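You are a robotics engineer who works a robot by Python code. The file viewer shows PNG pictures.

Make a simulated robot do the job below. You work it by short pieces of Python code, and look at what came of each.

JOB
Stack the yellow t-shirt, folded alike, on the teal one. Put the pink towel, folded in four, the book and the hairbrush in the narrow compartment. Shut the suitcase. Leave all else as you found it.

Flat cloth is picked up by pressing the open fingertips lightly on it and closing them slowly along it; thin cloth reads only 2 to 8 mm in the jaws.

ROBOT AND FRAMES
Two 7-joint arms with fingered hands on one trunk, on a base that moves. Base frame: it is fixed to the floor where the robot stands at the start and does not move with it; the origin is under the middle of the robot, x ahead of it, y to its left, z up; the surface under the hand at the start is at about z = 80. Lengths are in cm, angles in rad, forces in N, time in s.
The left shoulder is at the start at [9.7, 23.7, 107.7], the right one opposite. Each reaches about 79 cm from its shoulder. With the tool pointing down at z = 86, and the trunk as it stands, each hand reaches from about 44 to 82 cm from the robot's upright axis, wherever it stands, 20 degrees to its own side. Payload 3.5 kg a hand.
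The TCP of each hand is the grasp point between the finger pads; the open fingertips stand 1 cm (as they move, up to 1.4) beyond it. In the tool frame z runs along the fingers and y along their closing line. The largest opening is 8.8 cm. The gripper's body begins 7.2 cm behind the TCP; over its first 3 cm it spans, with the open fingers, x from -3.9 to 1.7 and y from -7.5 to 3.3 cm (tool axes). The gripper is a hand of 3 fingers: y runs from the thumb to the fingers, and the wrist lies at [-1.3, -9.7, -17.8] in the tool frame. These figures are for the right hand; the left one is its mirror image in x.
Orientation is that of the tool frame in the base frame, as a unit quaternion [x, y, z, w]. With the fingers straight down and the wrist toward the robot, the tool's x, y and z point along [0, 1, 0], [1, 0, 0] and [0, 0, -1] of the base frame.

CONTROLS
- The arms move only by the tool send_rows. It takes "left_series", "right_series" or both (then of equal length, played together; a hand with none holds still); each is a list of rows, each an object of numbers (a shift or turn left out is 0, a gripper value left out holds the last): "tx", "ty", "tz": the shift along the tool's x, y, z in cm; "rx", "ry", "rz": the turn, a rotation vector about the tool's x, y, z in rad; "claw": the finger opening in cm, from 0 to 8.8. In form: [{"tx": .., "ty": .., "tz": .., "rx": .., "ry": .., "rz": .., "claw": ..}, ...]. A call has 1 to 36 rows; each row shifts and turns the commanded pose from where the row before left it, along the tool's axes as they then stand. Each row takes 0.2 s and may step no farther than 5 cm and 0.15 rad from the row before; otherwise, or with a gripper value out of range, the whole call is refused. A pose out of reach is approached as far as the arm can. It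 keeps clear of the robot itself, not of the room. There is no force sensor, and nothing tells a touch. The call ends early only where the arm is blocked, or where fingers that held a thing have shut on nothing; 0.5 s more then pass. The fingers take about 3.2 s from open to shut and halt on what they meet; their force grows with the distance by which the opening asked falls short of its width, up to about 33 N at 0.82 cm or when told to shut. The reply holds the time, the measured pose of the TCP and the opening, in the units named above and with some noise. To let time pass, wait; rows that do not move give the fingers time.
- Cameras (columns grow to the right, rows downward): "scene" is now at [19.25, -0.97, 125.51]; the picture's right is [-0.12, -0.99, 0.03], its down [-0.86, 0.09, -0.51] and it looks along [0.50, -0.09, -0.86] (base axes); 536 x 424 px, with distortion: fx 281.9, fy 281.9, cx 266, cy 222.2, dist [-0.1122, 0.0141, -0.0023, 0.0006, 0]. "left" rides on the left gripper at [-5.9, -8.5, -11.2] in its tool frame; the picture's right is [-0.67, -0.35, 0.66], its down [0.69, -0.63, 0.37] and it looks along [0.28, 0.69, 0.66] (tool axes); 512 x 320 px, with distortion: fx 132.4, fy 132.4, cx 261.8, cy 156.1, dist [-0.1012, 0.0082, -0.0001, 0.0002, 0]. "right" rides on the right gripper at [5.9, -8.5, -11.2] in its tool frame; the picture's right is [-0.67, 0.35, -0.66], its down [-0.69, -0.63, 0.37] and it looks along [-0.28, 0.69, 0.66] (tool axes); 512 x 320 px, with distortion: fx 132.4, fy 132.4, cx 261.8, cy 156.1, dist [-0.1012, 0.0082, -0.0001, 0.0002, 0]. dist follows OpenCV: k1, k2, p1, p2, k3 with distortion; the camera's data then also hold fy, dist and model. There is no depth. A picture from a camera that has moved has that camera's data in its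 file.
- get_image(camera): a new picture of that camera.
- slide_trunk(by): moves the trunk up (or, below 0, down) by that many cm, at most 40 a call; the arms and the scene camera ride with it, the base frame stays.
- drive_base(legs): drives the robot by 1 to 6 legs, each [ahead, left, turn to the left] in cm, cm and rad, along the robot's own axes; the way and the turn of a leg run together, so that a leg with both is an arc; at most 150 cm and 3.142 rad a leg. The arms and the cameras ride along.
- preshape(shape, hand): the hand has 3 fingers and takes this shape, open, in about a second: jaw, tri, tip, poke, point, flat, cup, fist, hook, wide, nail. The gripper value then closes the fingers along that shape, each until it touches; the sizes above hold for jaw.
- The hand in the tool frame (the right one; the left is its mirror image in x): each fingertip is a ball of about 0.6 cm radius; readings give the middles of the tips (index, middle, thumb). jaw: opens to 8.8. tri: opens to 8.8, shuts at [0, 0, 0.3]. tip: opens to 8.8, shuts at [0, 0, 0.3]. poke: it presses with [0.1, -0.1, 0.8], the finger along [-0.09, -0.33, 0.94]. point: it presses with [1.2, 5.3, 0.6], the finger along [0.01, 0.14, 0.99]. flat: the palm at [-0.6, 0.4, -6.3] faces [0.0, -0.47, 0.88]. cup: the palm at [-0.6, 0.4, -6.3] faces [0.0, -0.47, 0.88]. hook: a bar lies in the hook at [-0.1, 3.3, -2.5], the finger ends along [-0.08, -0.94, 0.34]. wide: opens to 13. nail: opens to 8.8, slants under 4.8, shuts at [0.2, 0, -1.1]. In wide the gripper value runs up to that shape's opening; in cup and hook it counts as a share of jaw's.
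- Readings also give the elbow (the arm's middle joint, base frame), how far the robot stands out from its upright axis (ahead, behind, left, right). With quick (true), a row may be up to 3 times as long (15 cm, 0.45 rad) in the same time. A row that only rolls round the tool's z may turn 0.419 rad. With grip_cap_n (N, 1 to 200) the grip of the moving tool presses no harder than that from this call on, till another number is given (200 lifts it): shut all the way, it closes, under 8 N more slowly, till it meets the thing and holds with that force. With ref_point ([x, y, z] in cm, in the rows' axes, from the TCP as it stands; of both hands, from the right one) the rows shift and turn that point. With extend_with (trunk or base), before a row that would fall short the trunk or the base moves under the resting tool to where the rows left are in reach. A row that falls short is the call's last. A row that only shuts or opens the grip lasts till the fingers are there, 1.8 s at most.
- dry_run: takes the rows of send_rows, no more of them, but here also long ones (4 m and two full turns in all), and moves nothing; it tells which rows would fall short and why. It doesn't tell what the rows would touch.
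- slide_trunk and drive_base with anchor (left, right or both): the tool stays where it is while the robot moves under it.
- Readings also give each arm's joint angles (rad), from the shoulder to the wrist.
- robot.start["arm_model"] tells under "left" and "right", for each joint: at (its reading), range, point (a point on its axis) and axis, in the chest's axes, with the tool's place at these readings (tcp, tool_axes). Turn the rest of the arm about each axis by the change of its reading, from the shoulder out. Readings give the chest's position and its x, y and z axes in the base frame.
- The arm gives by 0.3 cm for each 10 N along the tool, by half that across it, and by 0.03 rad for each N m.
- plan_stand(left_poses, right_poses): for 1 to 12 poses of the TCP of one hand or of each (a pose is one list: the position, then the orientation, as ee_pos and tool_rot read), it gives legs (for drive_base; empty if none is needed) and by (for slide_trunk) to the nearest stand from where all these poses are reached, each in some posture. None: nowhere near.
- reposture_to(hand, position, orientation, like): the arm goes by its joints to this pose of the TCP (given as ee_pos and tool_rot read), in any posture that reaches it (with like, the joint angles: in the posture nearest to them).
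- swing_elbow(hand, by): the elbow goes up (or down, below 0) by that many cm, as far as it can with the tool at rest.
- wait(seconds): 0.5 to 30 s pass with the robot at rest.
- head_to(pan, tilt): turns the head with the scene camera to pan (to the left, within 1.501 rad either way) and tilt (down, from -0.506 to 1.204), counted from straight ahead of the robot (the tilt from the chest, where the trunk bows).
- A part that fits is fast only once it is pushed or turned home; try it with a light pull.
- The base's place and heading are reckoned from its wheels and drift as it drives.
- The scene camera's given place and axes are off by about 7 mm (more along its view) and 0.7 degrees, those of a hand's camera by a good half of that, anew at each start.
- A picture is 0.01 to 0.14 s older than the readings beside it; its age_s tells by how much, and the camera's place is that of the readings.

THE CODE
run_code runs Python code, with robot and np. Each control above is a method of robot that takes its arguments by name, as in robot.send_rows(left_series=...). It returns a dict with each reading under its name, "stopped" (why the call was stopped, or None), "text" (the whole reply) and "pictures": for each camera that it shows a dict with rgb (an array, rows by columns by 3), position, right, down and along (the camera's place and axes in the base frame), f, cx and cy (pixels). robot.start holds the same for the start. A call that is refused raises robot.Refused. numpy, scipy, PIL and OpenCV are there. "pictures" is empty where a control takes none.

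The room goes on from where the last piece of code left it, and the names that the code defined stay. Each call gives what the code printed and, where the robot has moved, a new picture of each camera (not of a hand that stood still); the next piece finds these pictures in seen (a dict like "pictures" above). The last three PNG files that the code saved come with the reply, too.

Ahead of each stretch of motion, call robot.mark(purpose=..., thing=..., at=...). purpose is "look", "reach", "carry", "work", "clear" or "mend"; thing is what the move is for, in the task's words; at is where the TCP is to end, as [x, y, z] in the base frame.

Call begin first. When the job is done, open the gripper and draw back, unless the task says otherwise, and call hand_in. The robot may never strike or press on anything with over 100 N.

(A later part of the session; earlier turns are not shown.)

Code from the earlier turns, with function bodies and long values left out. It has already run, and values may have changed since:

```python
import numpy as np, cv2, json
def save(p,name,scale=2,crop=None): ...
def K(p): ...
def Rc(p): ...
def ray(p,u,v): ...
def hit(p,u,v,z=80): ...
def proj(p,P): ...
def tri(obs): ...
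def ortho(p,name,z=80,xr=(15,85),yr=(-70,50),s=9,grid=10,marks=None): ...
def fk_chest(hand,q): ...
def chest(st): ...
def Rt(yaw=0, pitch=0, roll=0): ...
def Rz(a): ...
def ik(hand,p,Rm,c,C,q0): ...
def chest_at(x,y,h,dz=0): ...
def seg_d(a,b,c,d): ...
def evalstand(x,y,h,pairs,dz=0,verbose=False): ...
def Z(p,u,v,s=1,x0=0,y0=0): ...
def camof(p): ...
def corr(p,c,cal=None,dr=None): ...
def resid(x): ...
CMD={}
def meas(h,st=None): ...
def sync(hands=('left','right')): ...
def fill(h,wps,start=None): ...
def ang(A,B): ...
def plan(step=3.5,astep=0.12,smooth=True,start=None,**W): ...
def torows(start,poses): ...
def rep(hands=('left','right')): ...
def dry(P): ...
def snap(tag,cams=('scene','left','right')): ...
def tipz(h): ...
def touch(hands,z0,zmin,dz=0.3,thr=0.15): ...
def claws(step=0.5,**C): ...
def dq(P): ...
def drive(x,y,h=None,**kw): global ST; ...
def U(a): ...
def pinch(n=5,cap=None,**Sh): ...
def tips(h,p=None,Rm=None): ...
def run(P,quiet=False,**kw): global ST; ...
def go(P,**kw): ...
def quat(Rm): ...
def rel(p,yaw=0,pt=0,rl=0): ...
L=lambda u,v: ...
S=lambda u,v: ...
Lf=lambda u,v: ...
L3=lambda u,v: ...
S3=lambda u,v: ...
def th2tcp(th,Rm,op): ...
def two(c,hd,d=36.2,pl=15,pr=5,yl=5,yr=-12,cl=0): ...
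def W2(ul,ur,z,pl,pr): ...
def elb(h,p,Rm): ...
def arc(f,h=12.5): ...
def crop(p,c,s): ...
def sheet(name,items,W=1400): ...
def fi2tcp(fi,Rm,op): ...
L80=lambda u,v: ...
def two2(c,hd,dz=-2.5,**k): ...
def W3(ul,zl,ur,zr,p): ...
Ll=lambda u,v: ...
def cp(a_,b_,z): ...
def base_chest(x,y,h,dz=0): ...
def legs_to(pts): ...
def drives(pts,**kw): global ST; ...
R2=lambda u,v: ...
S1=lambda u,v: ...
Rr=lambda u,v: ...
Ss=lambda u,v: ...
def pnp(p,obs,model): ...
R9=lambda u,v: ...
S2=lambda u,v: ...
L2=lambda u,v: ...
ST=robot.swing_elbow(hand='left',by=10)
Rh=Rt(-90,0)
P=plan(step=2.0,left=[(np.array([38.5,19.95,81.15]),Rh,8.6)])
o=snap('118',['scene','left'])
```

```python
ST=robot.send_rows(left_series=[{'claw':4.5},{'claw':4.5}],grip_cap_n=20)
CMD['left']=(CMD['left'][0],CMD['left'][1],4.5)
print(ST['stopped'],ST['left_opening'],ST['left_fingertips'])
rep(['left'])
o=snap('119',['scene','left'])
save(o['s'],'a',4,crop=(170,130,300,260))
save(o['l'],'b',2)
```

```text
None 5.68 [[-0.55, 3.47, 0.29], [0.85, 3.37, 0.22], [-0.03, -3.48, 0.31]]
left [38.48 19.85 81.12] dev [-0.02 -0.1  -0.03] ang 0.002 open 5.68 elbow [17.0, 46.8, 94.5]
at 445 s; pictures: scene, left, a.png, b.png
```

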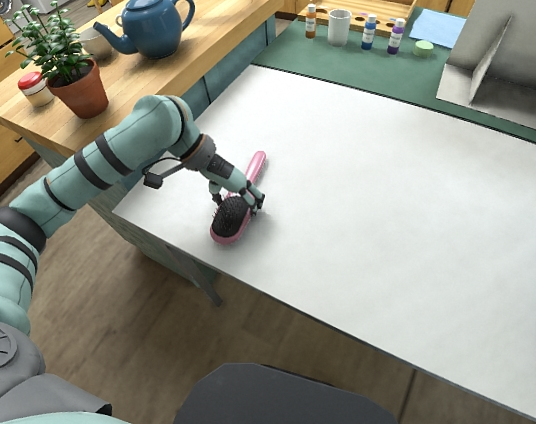

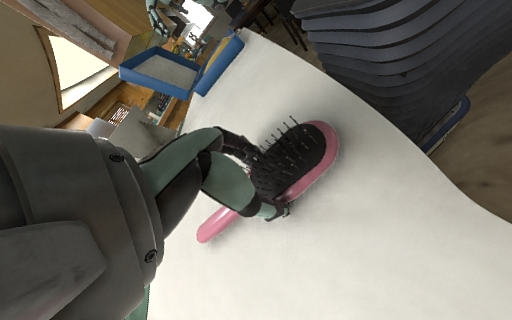

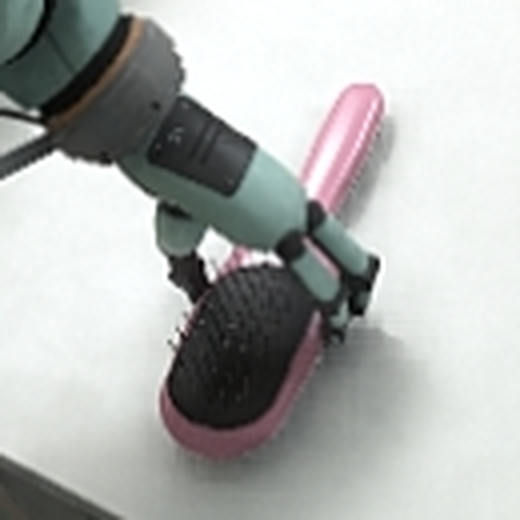

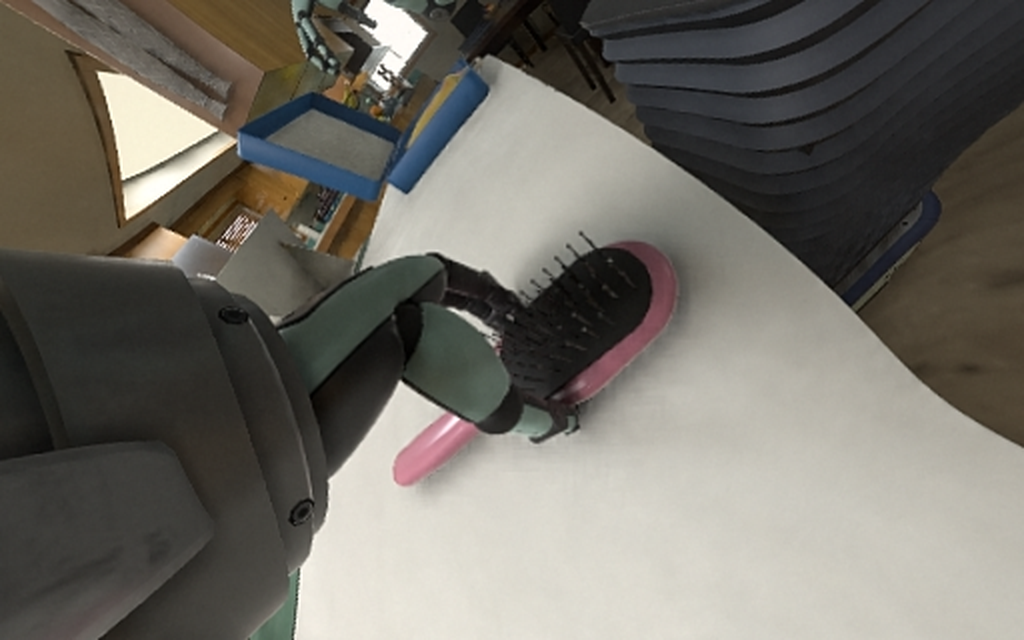

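```python
robot.mark(purpose='carry',thing='hairbrush',at=[24.5,-72,87])
P=plan(step=[1.5,3.0],left=[(np.array([38.5,19.95,84]),Rh,4.5),(np.array([38.5,19.0,92]),Rh,4.5)])
ok=go(P)
print(ST['left_fingertips'])
o=snap('120',['scene','left'])
save(o['s'],'a',4,crop=(150,90,320,260))
save(o['l'],'b',2)
```

```text
left [38.52 18.89 92.06] dev [ 0.02 -0.11  0.06] ang 0.002 open 5.66 elbow [19.8, 47.6, 101.2]
[[-0.58, 3.39, 0.3], [1.09, 3.36, 0.36], [-0.09, -3.58, 0.35]]
at 447 s; pictures: scene, left, a.png, b.png
```

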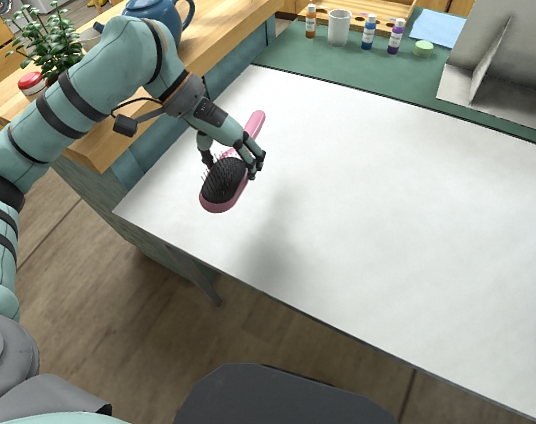

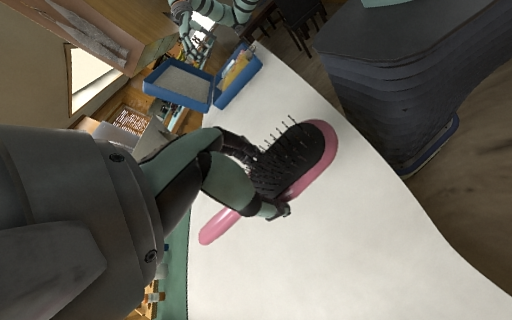

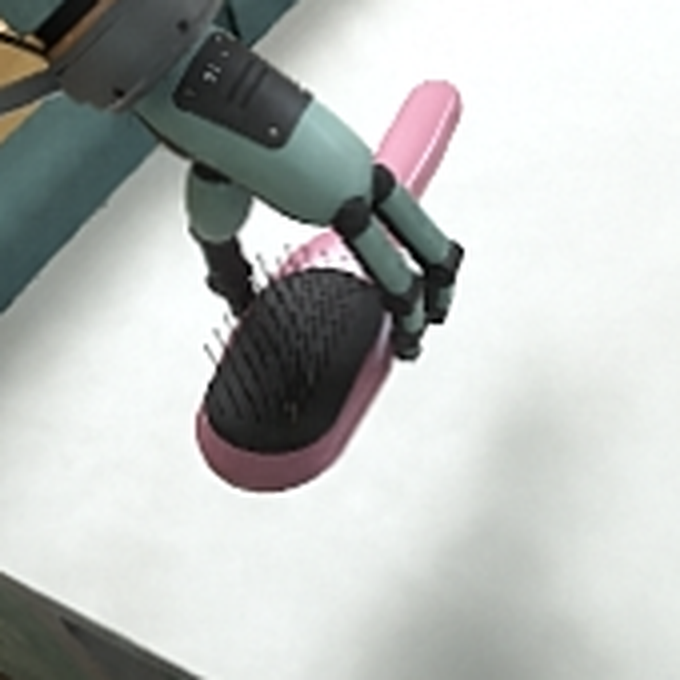

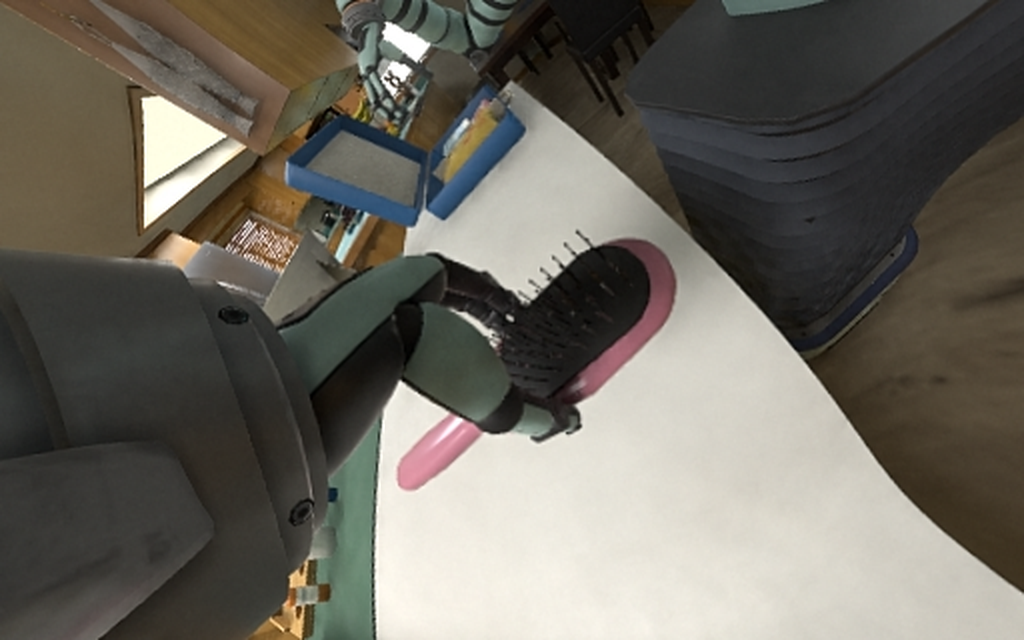

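```python
Hh=np.array([41.8,-87.5,86.9]);uu=np.array([np.cos(np.radians(-10)),np.sin(np.radians(-10)),0]);vv=np.array([-uu[1],uu[0],0]);zz=np.array([0,0,1.])
def e_(ph): a=np.radians(ph);return -uu*np.cos(a)+zz*np.sin(a)
def n_(ph): a=np.radians(ph);return uu*np.sin(a)+zz*np.cos(a)
def lidR(ph,beta,side=1):
    y=n_(ph);b=np.radians(beta);z=side*vv*np.cos(b)-e_(ph)*np.sin(b);return np.array([np.cross(y,z),y,z]).T
def lidp(ph,r,d,nn=2.7): return Hh+r*e_(ph)+nn*n_(ph)+d*vv
q0=np.array(ST['right_joint angles'])
for stand in [(-27,-77,-0.16),(-22,-77,-0.16),(-20,-72,-0.16)]:
  for dz in (0,10):
    c,C=base_chest(*stand,dz=dz)
    for beta in (0,35):
        q=q0.copy();s=''
        for ph,pt in [(109,100),(90,88),(60,68),(30,45),(2,25)]:
            q,err,pts=ik('right',lidp(ph,27,2),lidR(pt,beta),c,C,q)
            s+=' | %.1f el%s q6 %.1f'%(err,np.round(pts[3]).astype(int).tolist(),q[5])
        print(stand,dz,beta,s)
```

```text
(-27, -77, -0.16) 0 0  | 1.9 el[10, -102, 110] q6 -0.8 | 0.0 el[7, -110, 101] q6 -0.7 | 0.0 el[1, -111, 89] q6 -0.6 | 0.0 el[-11, -106, 79] q6 -0.6 | 0.0 el[-19, -98, 77] q6 -1.2
(-27, -77, -0.16) 0 35  | 4.3 el[9, -101, 115] q6 -1.0 | 0.0 el[8, -111, 114] q6 -0.9 | 0.0 el[4, -119, 103] q6 -1.1 | 0.0 el[-4, -118, 89] q6 -1.0 | 0.0 el[-9, -121, 87] q6 -0.9
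(-27, -77, -0.16) 10 0  | 2.1 el[9, -102, 115] q6 -0.7 | 0.0 el[6, -113, 110] q6 -0.3 | 0.0 el[-1, -119, 102] q6 0.0 | 0.0 el[-15, -108, 89] q6 -0.6 | 0.0 el[-18, -103, 87] q6 -1.3
(-27, -77, -0.16) 10 35  | 3.5 el[10, -101, 120] q6 -0.9 | 0.0 el[7, -113, 118] q6 -0.7 | 0.0 el[1, -117, 104] q6 -1.0 | 0.0 el[-13, -114, 91] q6 -0.6 | 0.0 el[-25, -106, 87] q6 0.4
(-22, -77, -0.16) 0 0  | 0.0 el[14, -105, 102] q6 -1.0 | 0.0 el[10, -107, 94] q6 -1.0 | 0.0 el[3, -107, 85] q6 -0.9 | 0.0 el[-11, -103, 78] q6 -0.7 | 0.0 el[-19, -96, 77] q6 -1.3
(-22, -77, -0.16) 0 35  | 0.7 el[14, -101, 116] q6 -1.2 | 0.0 el[12, -114, 108] q6 -1.2 | 0.0 el[8, -118, 99] q6 -1.3 | 1.0 el[-12, -91, 79] q6 -1.3 | 0.0 el[-22, -109, 78] q6 -0.0
(-22, -77, -0.16) 10 0  | 0.0 el[12, -106, 108] q6 -0.8 | 0.0 el[7, -109, 100] q6 -0.8 | 0.0 el[-3, -109, 92] q6 -0.6 | 0.0 el[-16, -99, 87] q6 -1.0 | 0.0 el[-18, -96, 87] q6 -1.6
(-22, -77, -0.16) 10 35  | 0.0 el[15, -103, 118] q6 -1.2 | 0.0 el[11, -110, 107] q6 -1.3 | 0.0 el[3, -111, 96] q6 -1.3 | 0.0 el[-14, -111, 88] q6 -0.6 | 0.0 el[-24, -108, 88] q6 0.4
(-20, -72, -0.16) 0 0  | 0.0 el[15, -103, 100] q6 -1.1 | 0.0 el[11, -105, 93] q6 -1.1 | 0.0 el[3, -104, 84] q6 -1.0 | 0.0 el[-11, -97, 77] q6 -1.0 | 0.0 el[-18, -91, 78] q6 -1.5
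(-20, -72, -0.16) 0 35  | 0.0 el[16, -101, 112] q6 -1.5 | 0.0 el[14, -108, 103] q6 -1.5 | 0.0 el[8, -111, 93] q6 -1.6 | 3.5 el[-9, -88, 79] q6 -1.4 | 0.0 el[-26, -84, 82] q6 -1.1
(-20, -72, -0.16) 10 0  | 0.0 el[13, -105, 106] q6 -0.9 | 0.0 el[7, -108, 100] q6 -0.8 | 0.0 el[-3, -108, 92] q6 -0.6 | 0.0 el[-16, -97, 87] q6 -1.0 | 0.0 el[-18, -94, 87] q6 -1.6
(-20, -72, -0.16) 10 35  | 0.0 el[15, -103, 114] q6 -1.4 | 0.0 el[11, -108, 105] q6 -1.4 | 0.0 el[2, -108, 95] q6 -1.4 | 0.0 el[-17, -108, 89] q6 -0.6 | 0.0 el[-24, -108, 90] q6 0.5
at 447 s; pictures: none, as the robot has not moved
```

```python
robot.mark(purpose='carry',thing='hairbrush',at=[24.5,-72,87])
p,Rm=rel([45.5,13.5,98],-90)
P=plan(step=3.0,left=[(p,Rm,4.5)])
if go(P):
    drives([(-19,-38,-0.08),(-22.5,-77,-0.165)])
    ST=robot.head_to(pan=0.0,tilt=0.8)
    rep()
    o=snap('121',['scene','left','right'])
    save(o['s'],'a',2)
    save(o['l'],'b',2)
    ortho(o['s'],'c',86.8,(5,55),(-95,-32),14,5)
```

```text
left [38.12 13.14 97.98] dev [-0.07 -0.1  -0.02] ang 0.002 open 5.68 elbow [24.2, 44.5, 104.5]
None [-21.96, -77.01, -0.168]
left [ 24.81 -71.32  98.01] dev [0.   0.09 0.  ] ang 0.000 open 5.5 elbow [16.1, -38.1, 104.5]
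right [  12.05 -110.8   101.9 ] dev [0.01 0.08 0.02] ang 0.002 open 8.05 elbow [-10.5, -130.1, 99.1]
at 456 s; pictures: scene, right, left, a.png, b.png, c.png
```

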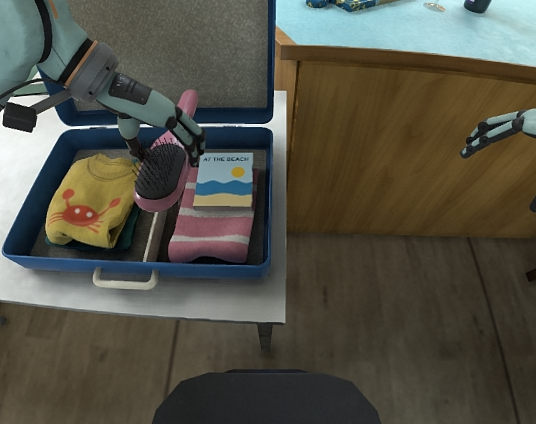

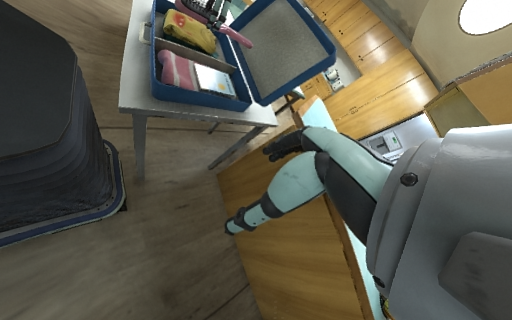

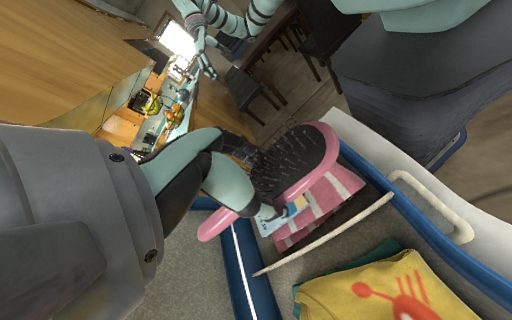

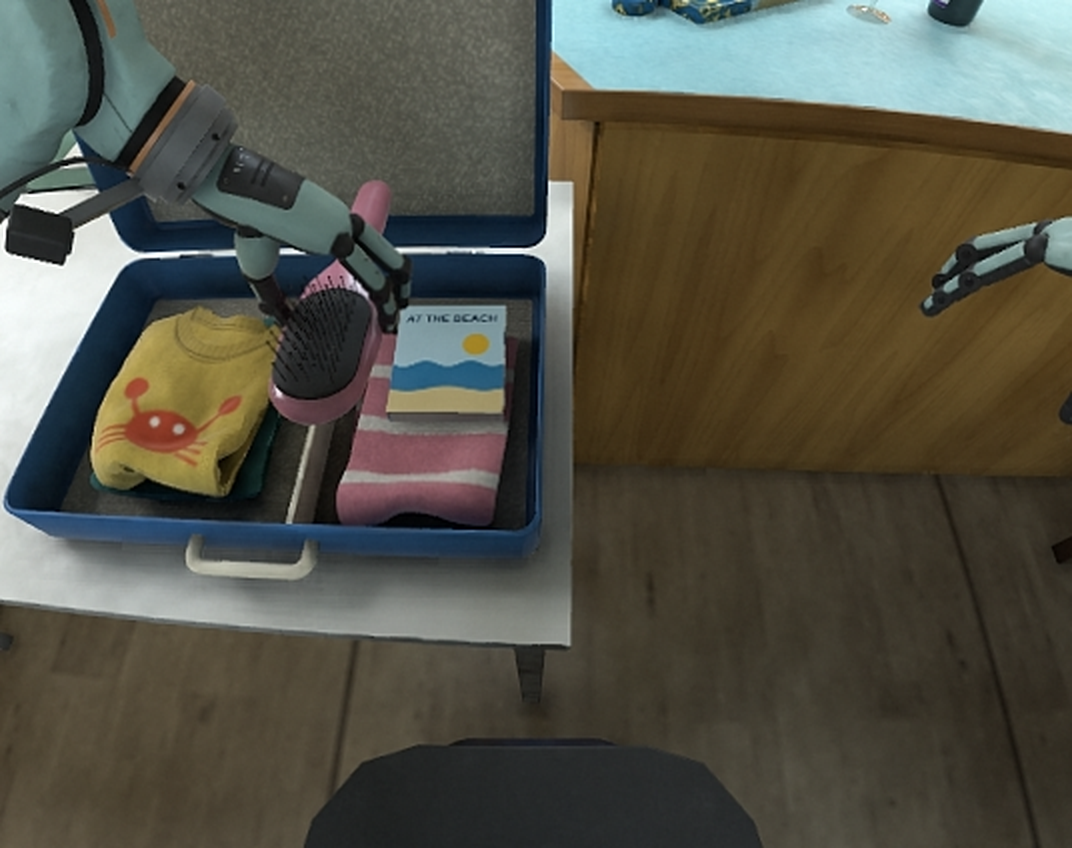

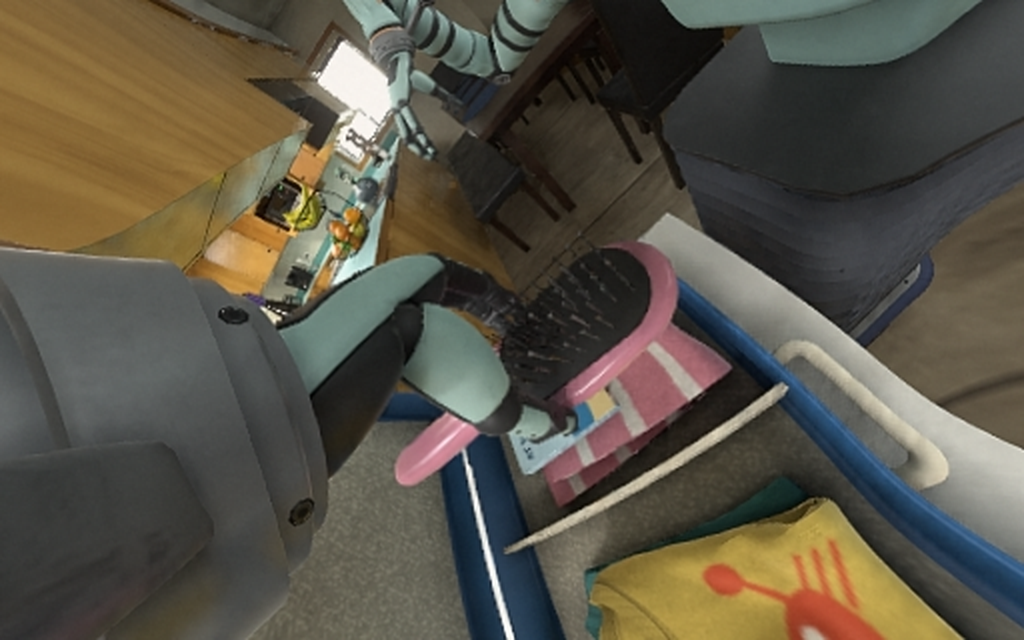

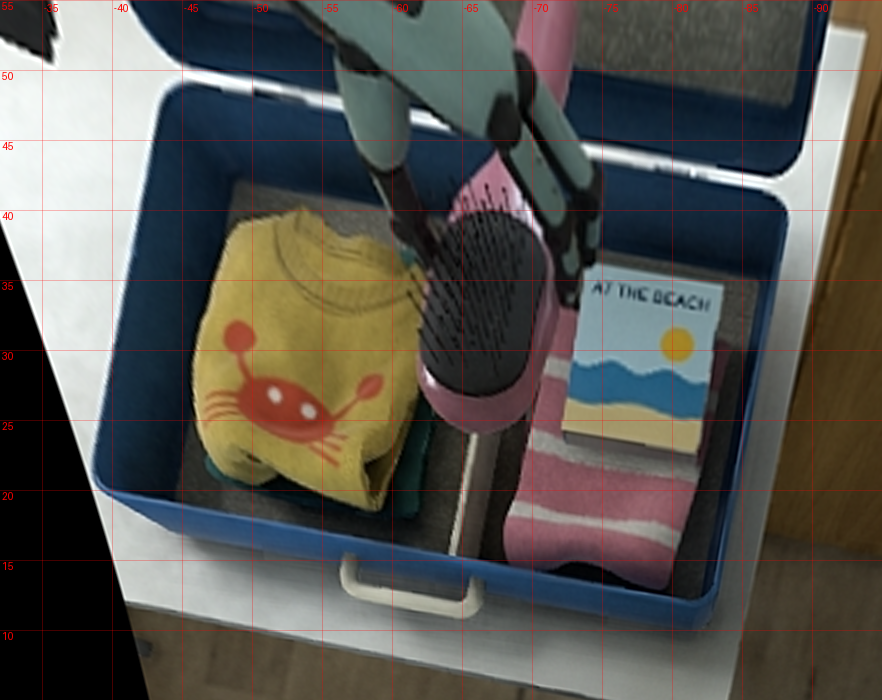

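```python
save(o['s'],'a',6,crop=(120,80,280,280))
ortho(o['l'],'b',85.5,(8,48),(-90,-55),22,2)
save(o['r'],'c',5,crop=(130,0,350,130))
```

```text
at 456 s; pictures: a.png, b.png, c.png
```

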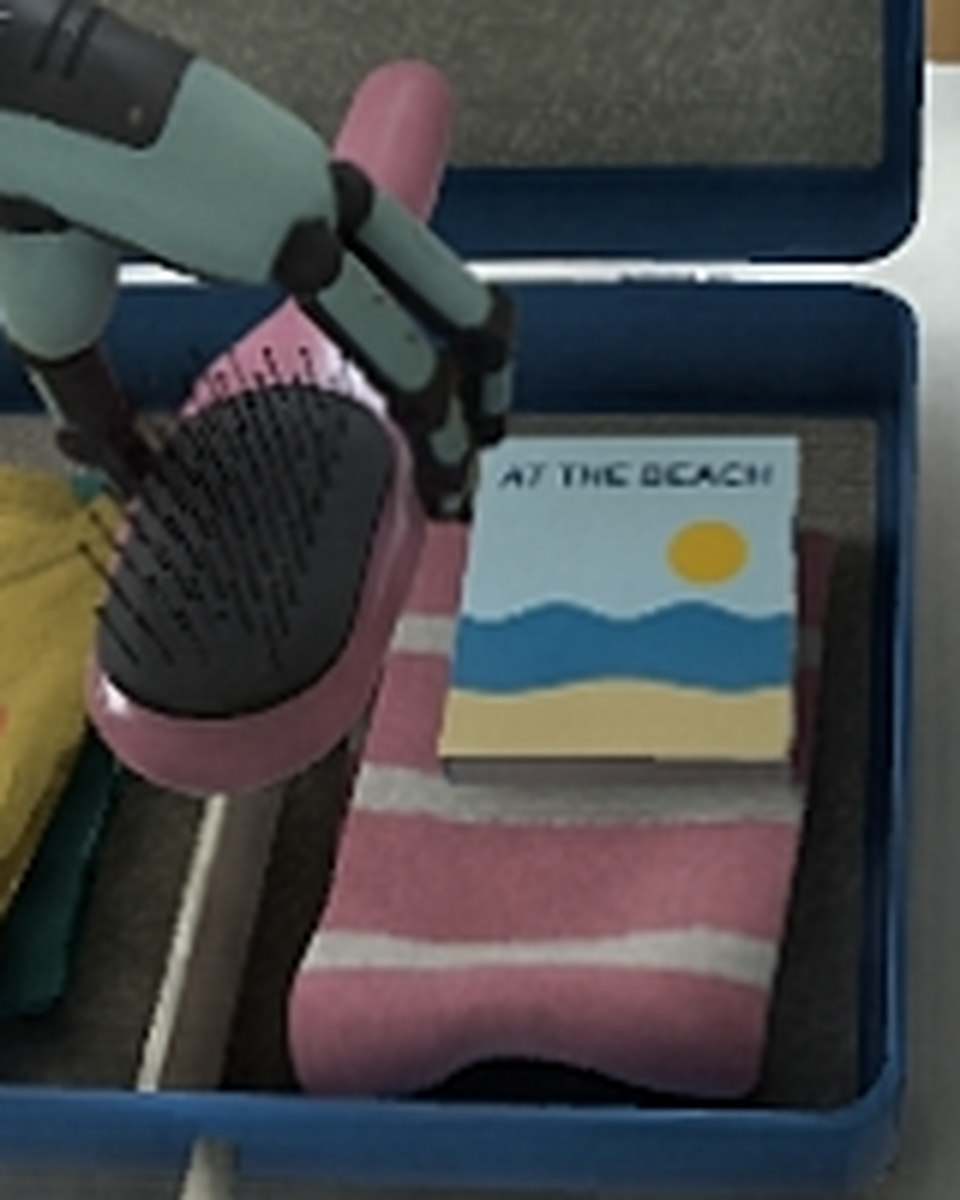

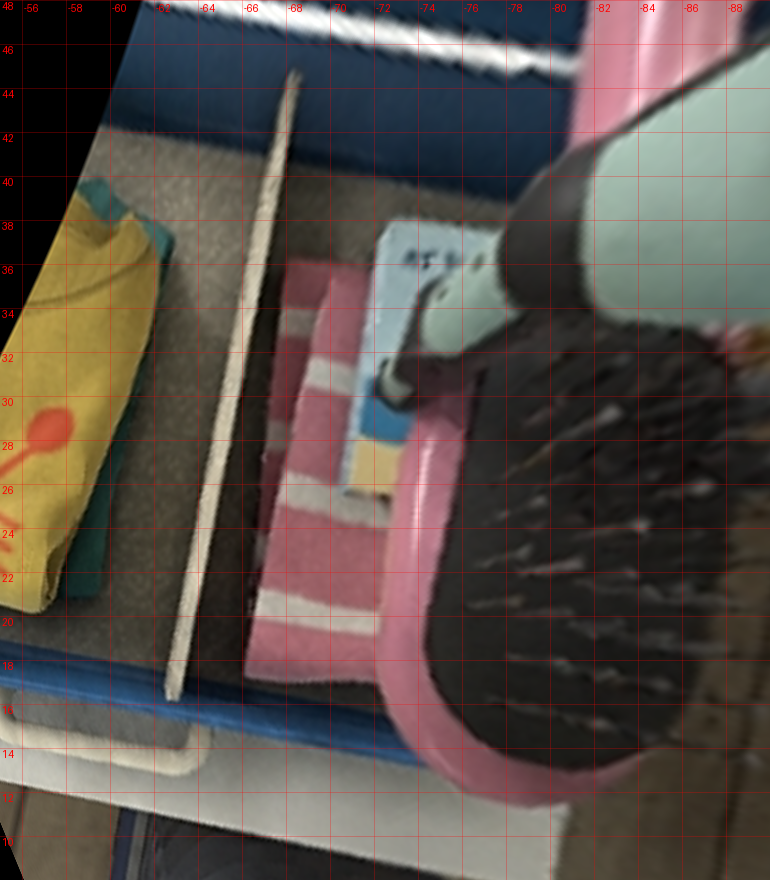

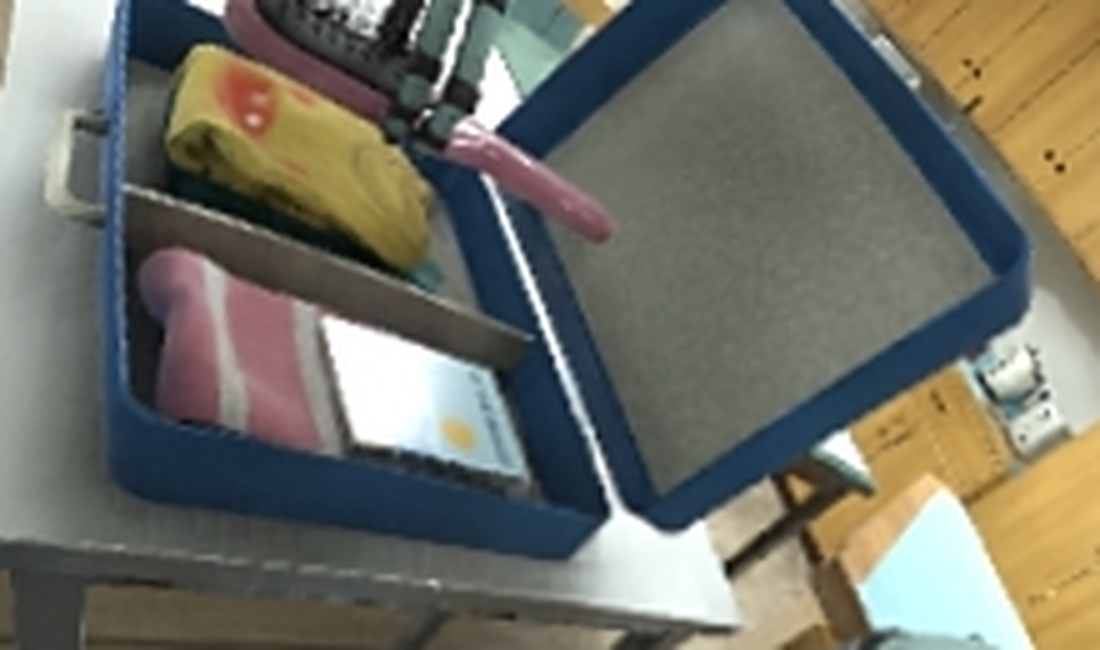

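```python
S_=lambda a,b:Z(o['s'],a,b,6,120,80);R_=lambda a,b:Z(o['r'],a,b,5,130,0);L_=lambda a,b:Z(o['l'],a,b,2,0,0)
print('tip',tri([S_(405,85),R_(602,232),L_(408,474)]))
print('book near-left',tri([S_(440,757),R_(320,313)]))
print('book far-left',tri([S_(485,437),R_(487,370),L_(526,474)]))
print('book far-right',tri([S_(799,437),R_(531,483)]))
print('div far',tri([R_(530,338),L_(506,551)]))
print('div near',tri([R_(126,188),L_(785,388)]))
print('towel bulge left',tri([S_(300,1030),R_(160,258),L_(728,366)]))
print('head end',tri([S_(190,770),L_(662,256)]))
print(ST['left_fingertips'],ST['left_opening'],CMD['left'])
```

```text
tip (array([ 39.33348513, -73.95848616,  97.48452357]), [1.2, 0.5, 0.9])
book near-left (array([ 25.84145808, -71.66254678,  84.53383205]), [0.4, 0.2])
book far-left (array([ 38.80333887, -73.36801784,  84.16715573]), [1.0, 0.4, 0.3])
book far-right (array([ 37.24929393, -83.952592  ,  84.06839   ]), [0.2, 0.1])
div far (array([ 45.46197279, -68.63190457,  84.46952616]), [0.0, 0.1])
div near (array([ 16.29955363, -62.80905023,  84.20238166]), [0.6, 1.1])
towel bulge left (array([ 17.63183676, -67.11469029,  83.24590001]), [3.6, 1.2, 4.1])
head end (array([ 16.61841098, -69.20566276,  98.12124435]), [2.0, 2.7])
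[[-0.52, 3.36, 0.27], [1.0, 3.29, 0.32], [0.05, -3.59, 0.37]] 5.5 (array([ 24.81, -71.41,  98.01]), array([[ 9.85537037e-01, -1.69448442e-01, -1.99351108e-03],
       [-1.69448442e-01, -9.85539039e-01,  1.70128958e-04],
       [-1.99351108e-03,  1.70128958e-04, -9.99997998e-01]]), np.float64(4.5))
at 456 s; pictures: none, as the robot has not moved
```

```python
hd=np.radians(-10.8);u=np.array([np.cos(hd),np.sin(hd),0]);v=np.array([-u[1],u[0],0]);Cc=np.array([29.0,-74.8,0])
def cp(a,b,z): return np.array([Cc[0],Cc[1],0])+a*u+b*v+np.array([0,0,z])
pt=cp(-2.8,0.6,85.9);print(pt)
robot.mark(purpose='carry',thing='hairbrush',at=[float(x) for x in pt.round(1)])
Rb=Rt(-99.5,0)
P=plan(step=[2.5,1.2],left=[(cp(-2.8,0.6,90),Rb,4.5),(pt,Rb,4.5)])
ok=go(P)
print(ST['left_fingertips'])
o=snap('122',['scene','left','right'])
save(o['s'],'a',6,crop=(120,100,280,280))
save(o['l'],'b',2)
save(o['r'],'c',6,crop=(130,0,290,130))
```

```text
[ 26.36202449 -73.68595997  85.9       ]
left [ 26.37 -73.61  85.82] dev [ 0.01  0.08 -0.08] ang 0.005 open 5.69 elbow [15.1, -40.0, 96.8]
[[-0.52, 3.36, 0.27], [1.0, 3.29, 0.32], [0.05, -3.59, 0.37]]
at 458 s; pictures: scene, left, a.png, b.png, c.png
```

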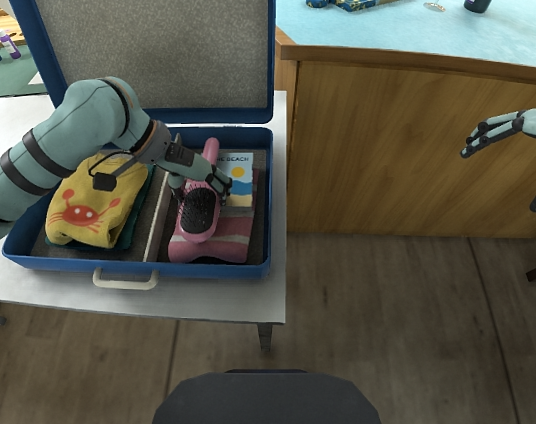

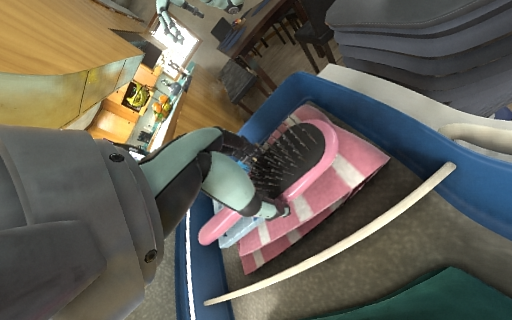

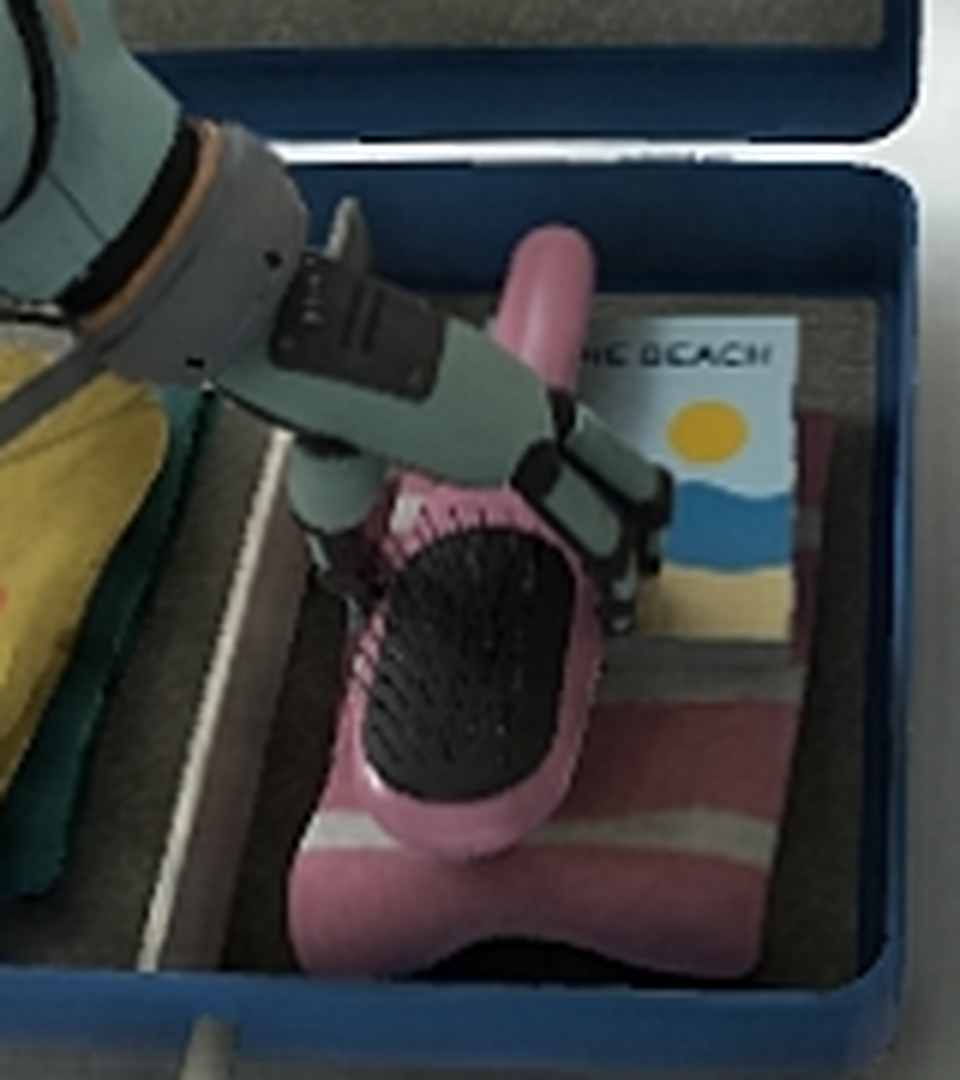

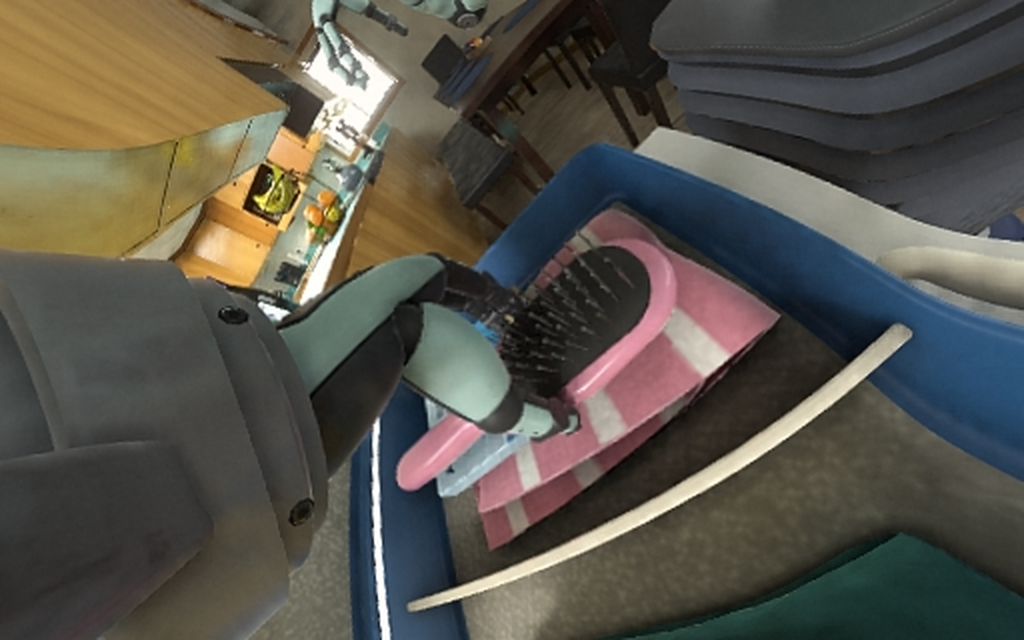

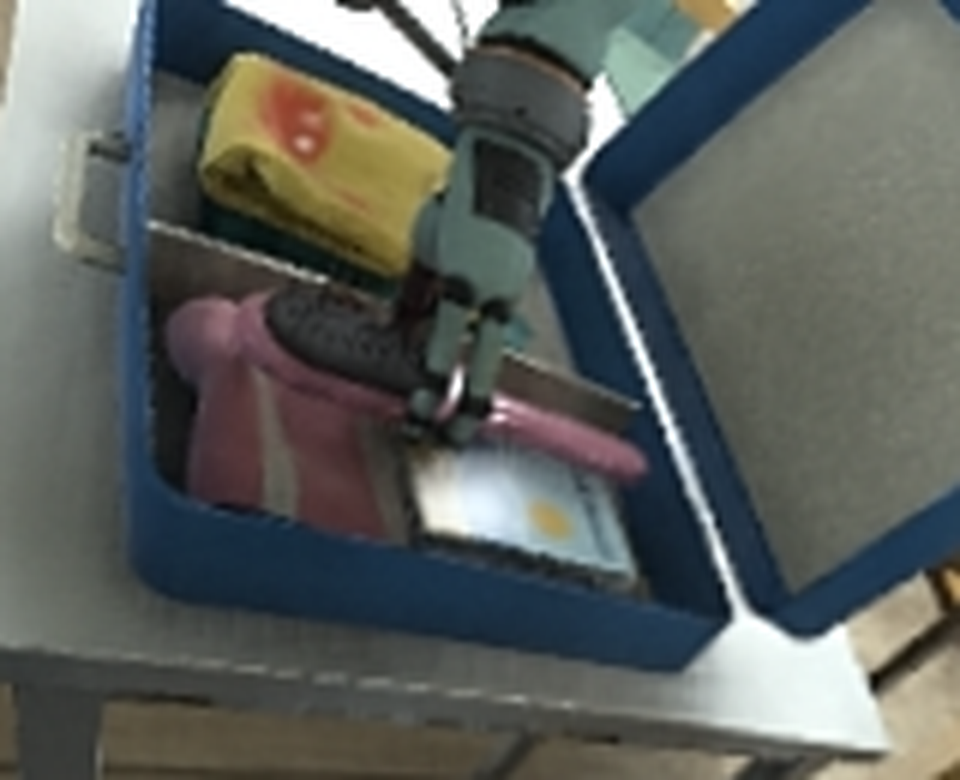

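```python
P=plan(step=1.0,left=[(cp(-2.8,0.6,85.55),Rb,4.5)])
run(P,quiet=True)
robot.mark(purpose='clear',thing='hairbrush',at=[26.4,-73.0,95])
ST=robot.send_rows(left_series=[{'claw':6.0},{'claw':6.6},{'claw':7.8}])
CMD['left']=(CMD['left'][0],CMD['left'][1],7.8)
print(ST['left_opening'])
P=plan(step=[1.5,3.0],left=[(cp(-2.8,0.6,88),Rb,7.8),(cp(-2.8,1.5,95),Rb,7.8)])
ok=go(P)
o=snap('123',['scene','left','right'])
save(o['s'],'a',6,crop=(120,100,280,280))
save(o['l'],'b',2)
save(o['r'],'c',6,crop=(130,0,290,130))
```

```text
7.82
left [ 26.53 -72.75  94.97] dev [-0.    0.05 -0.03] ang 0.004 open 7.82 elbow [16.7, -39.6, 102.6]
at 464 s; pictures: scene, left, a.png, b.png, c.png
```

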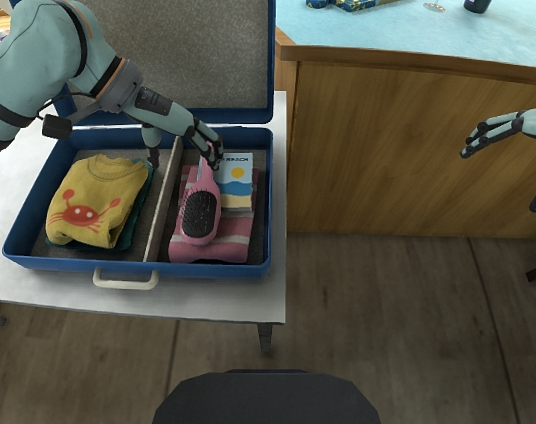

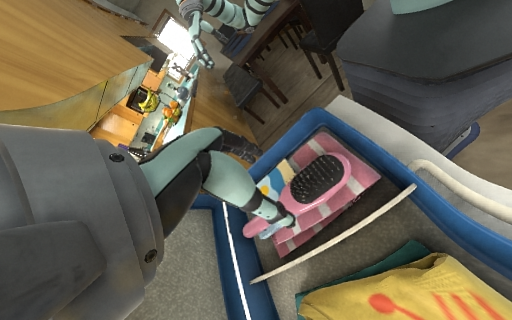

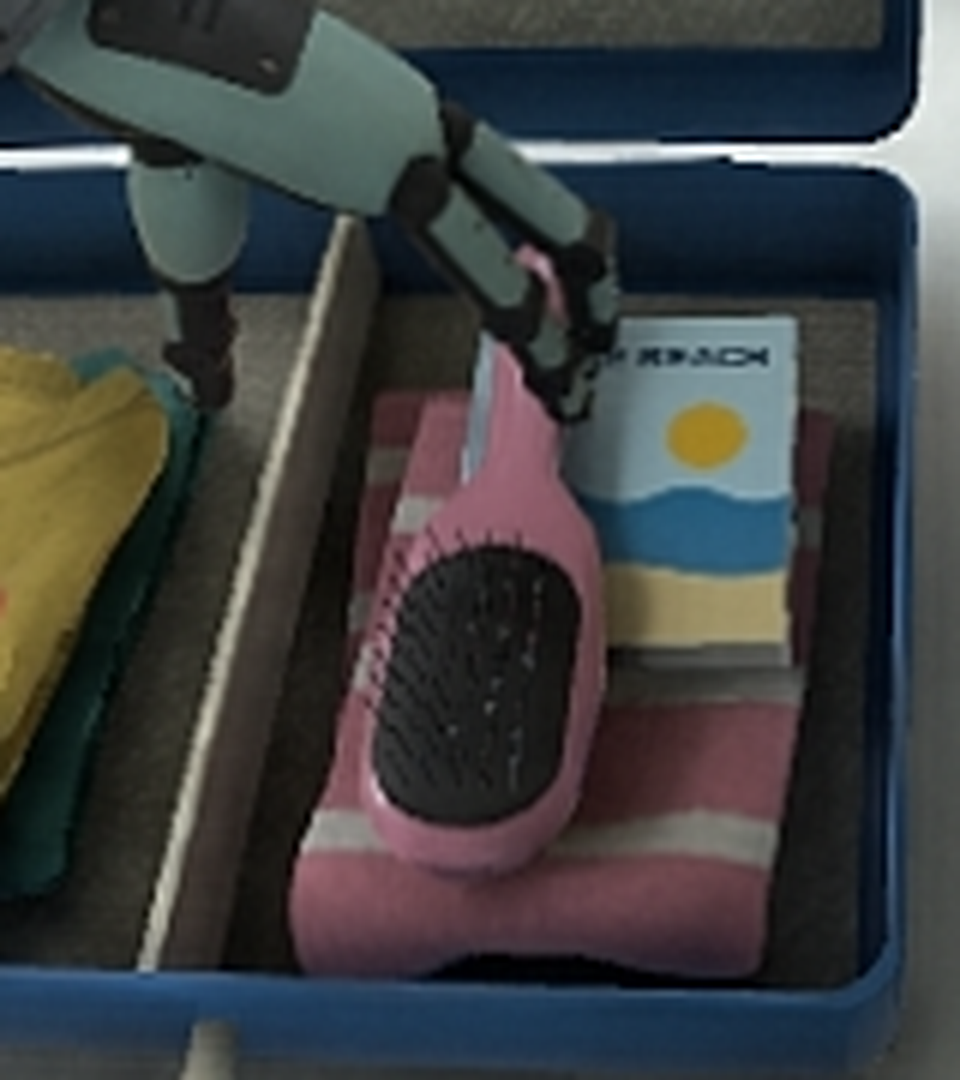

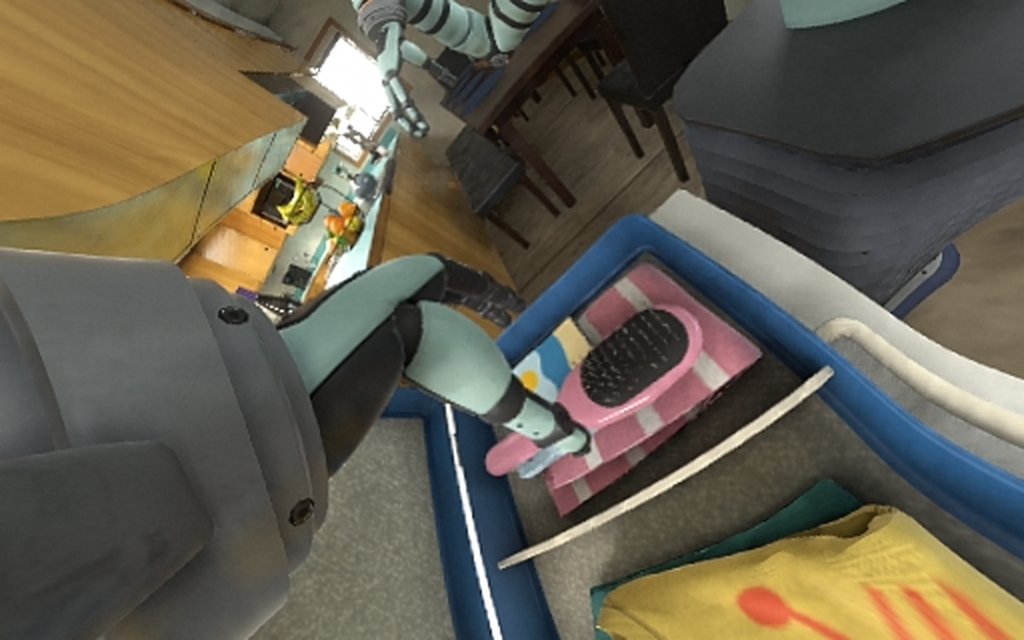

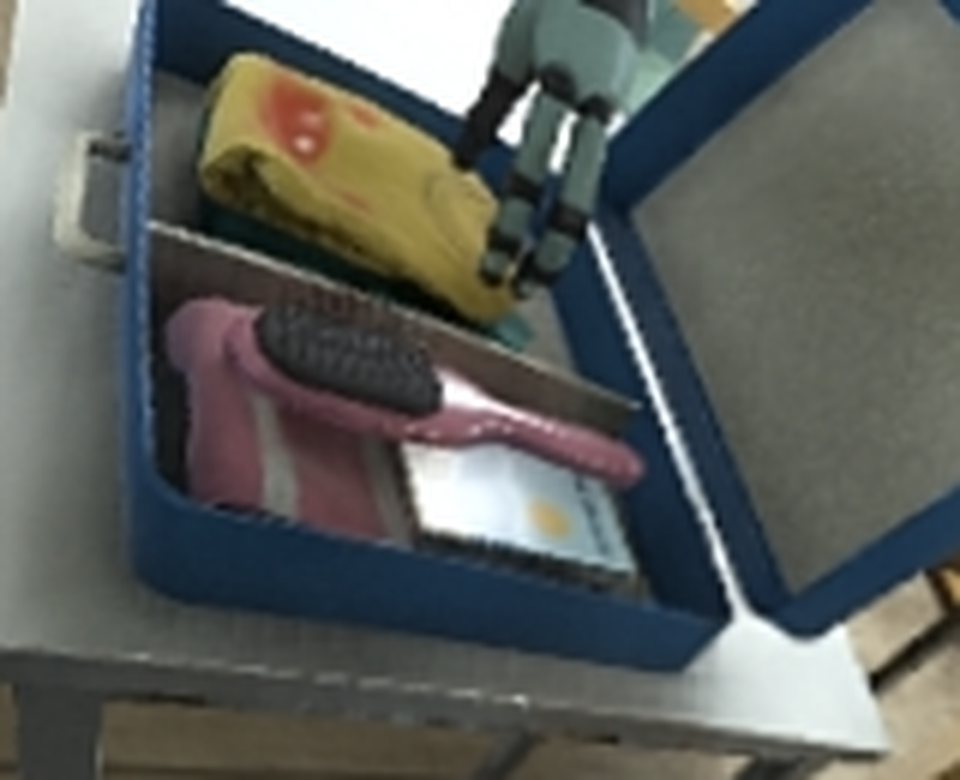

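```python
robot.mark(purpose='look',thing='suitcase lid',at=[26.5,-72.8,95])
ST=robot.head_to(pan=0.0,tilt=0.42)
o=snap('124',['scene','left','right'])
save(o['s'],'a',2)
save(o['s'],'b',6,crop=(190,60,330,290))
save(o['r'],'c',7,crop=(220,0,360,130))
```

```text
at 466 s; pictures: scene, a.png, b.png, c.png
```

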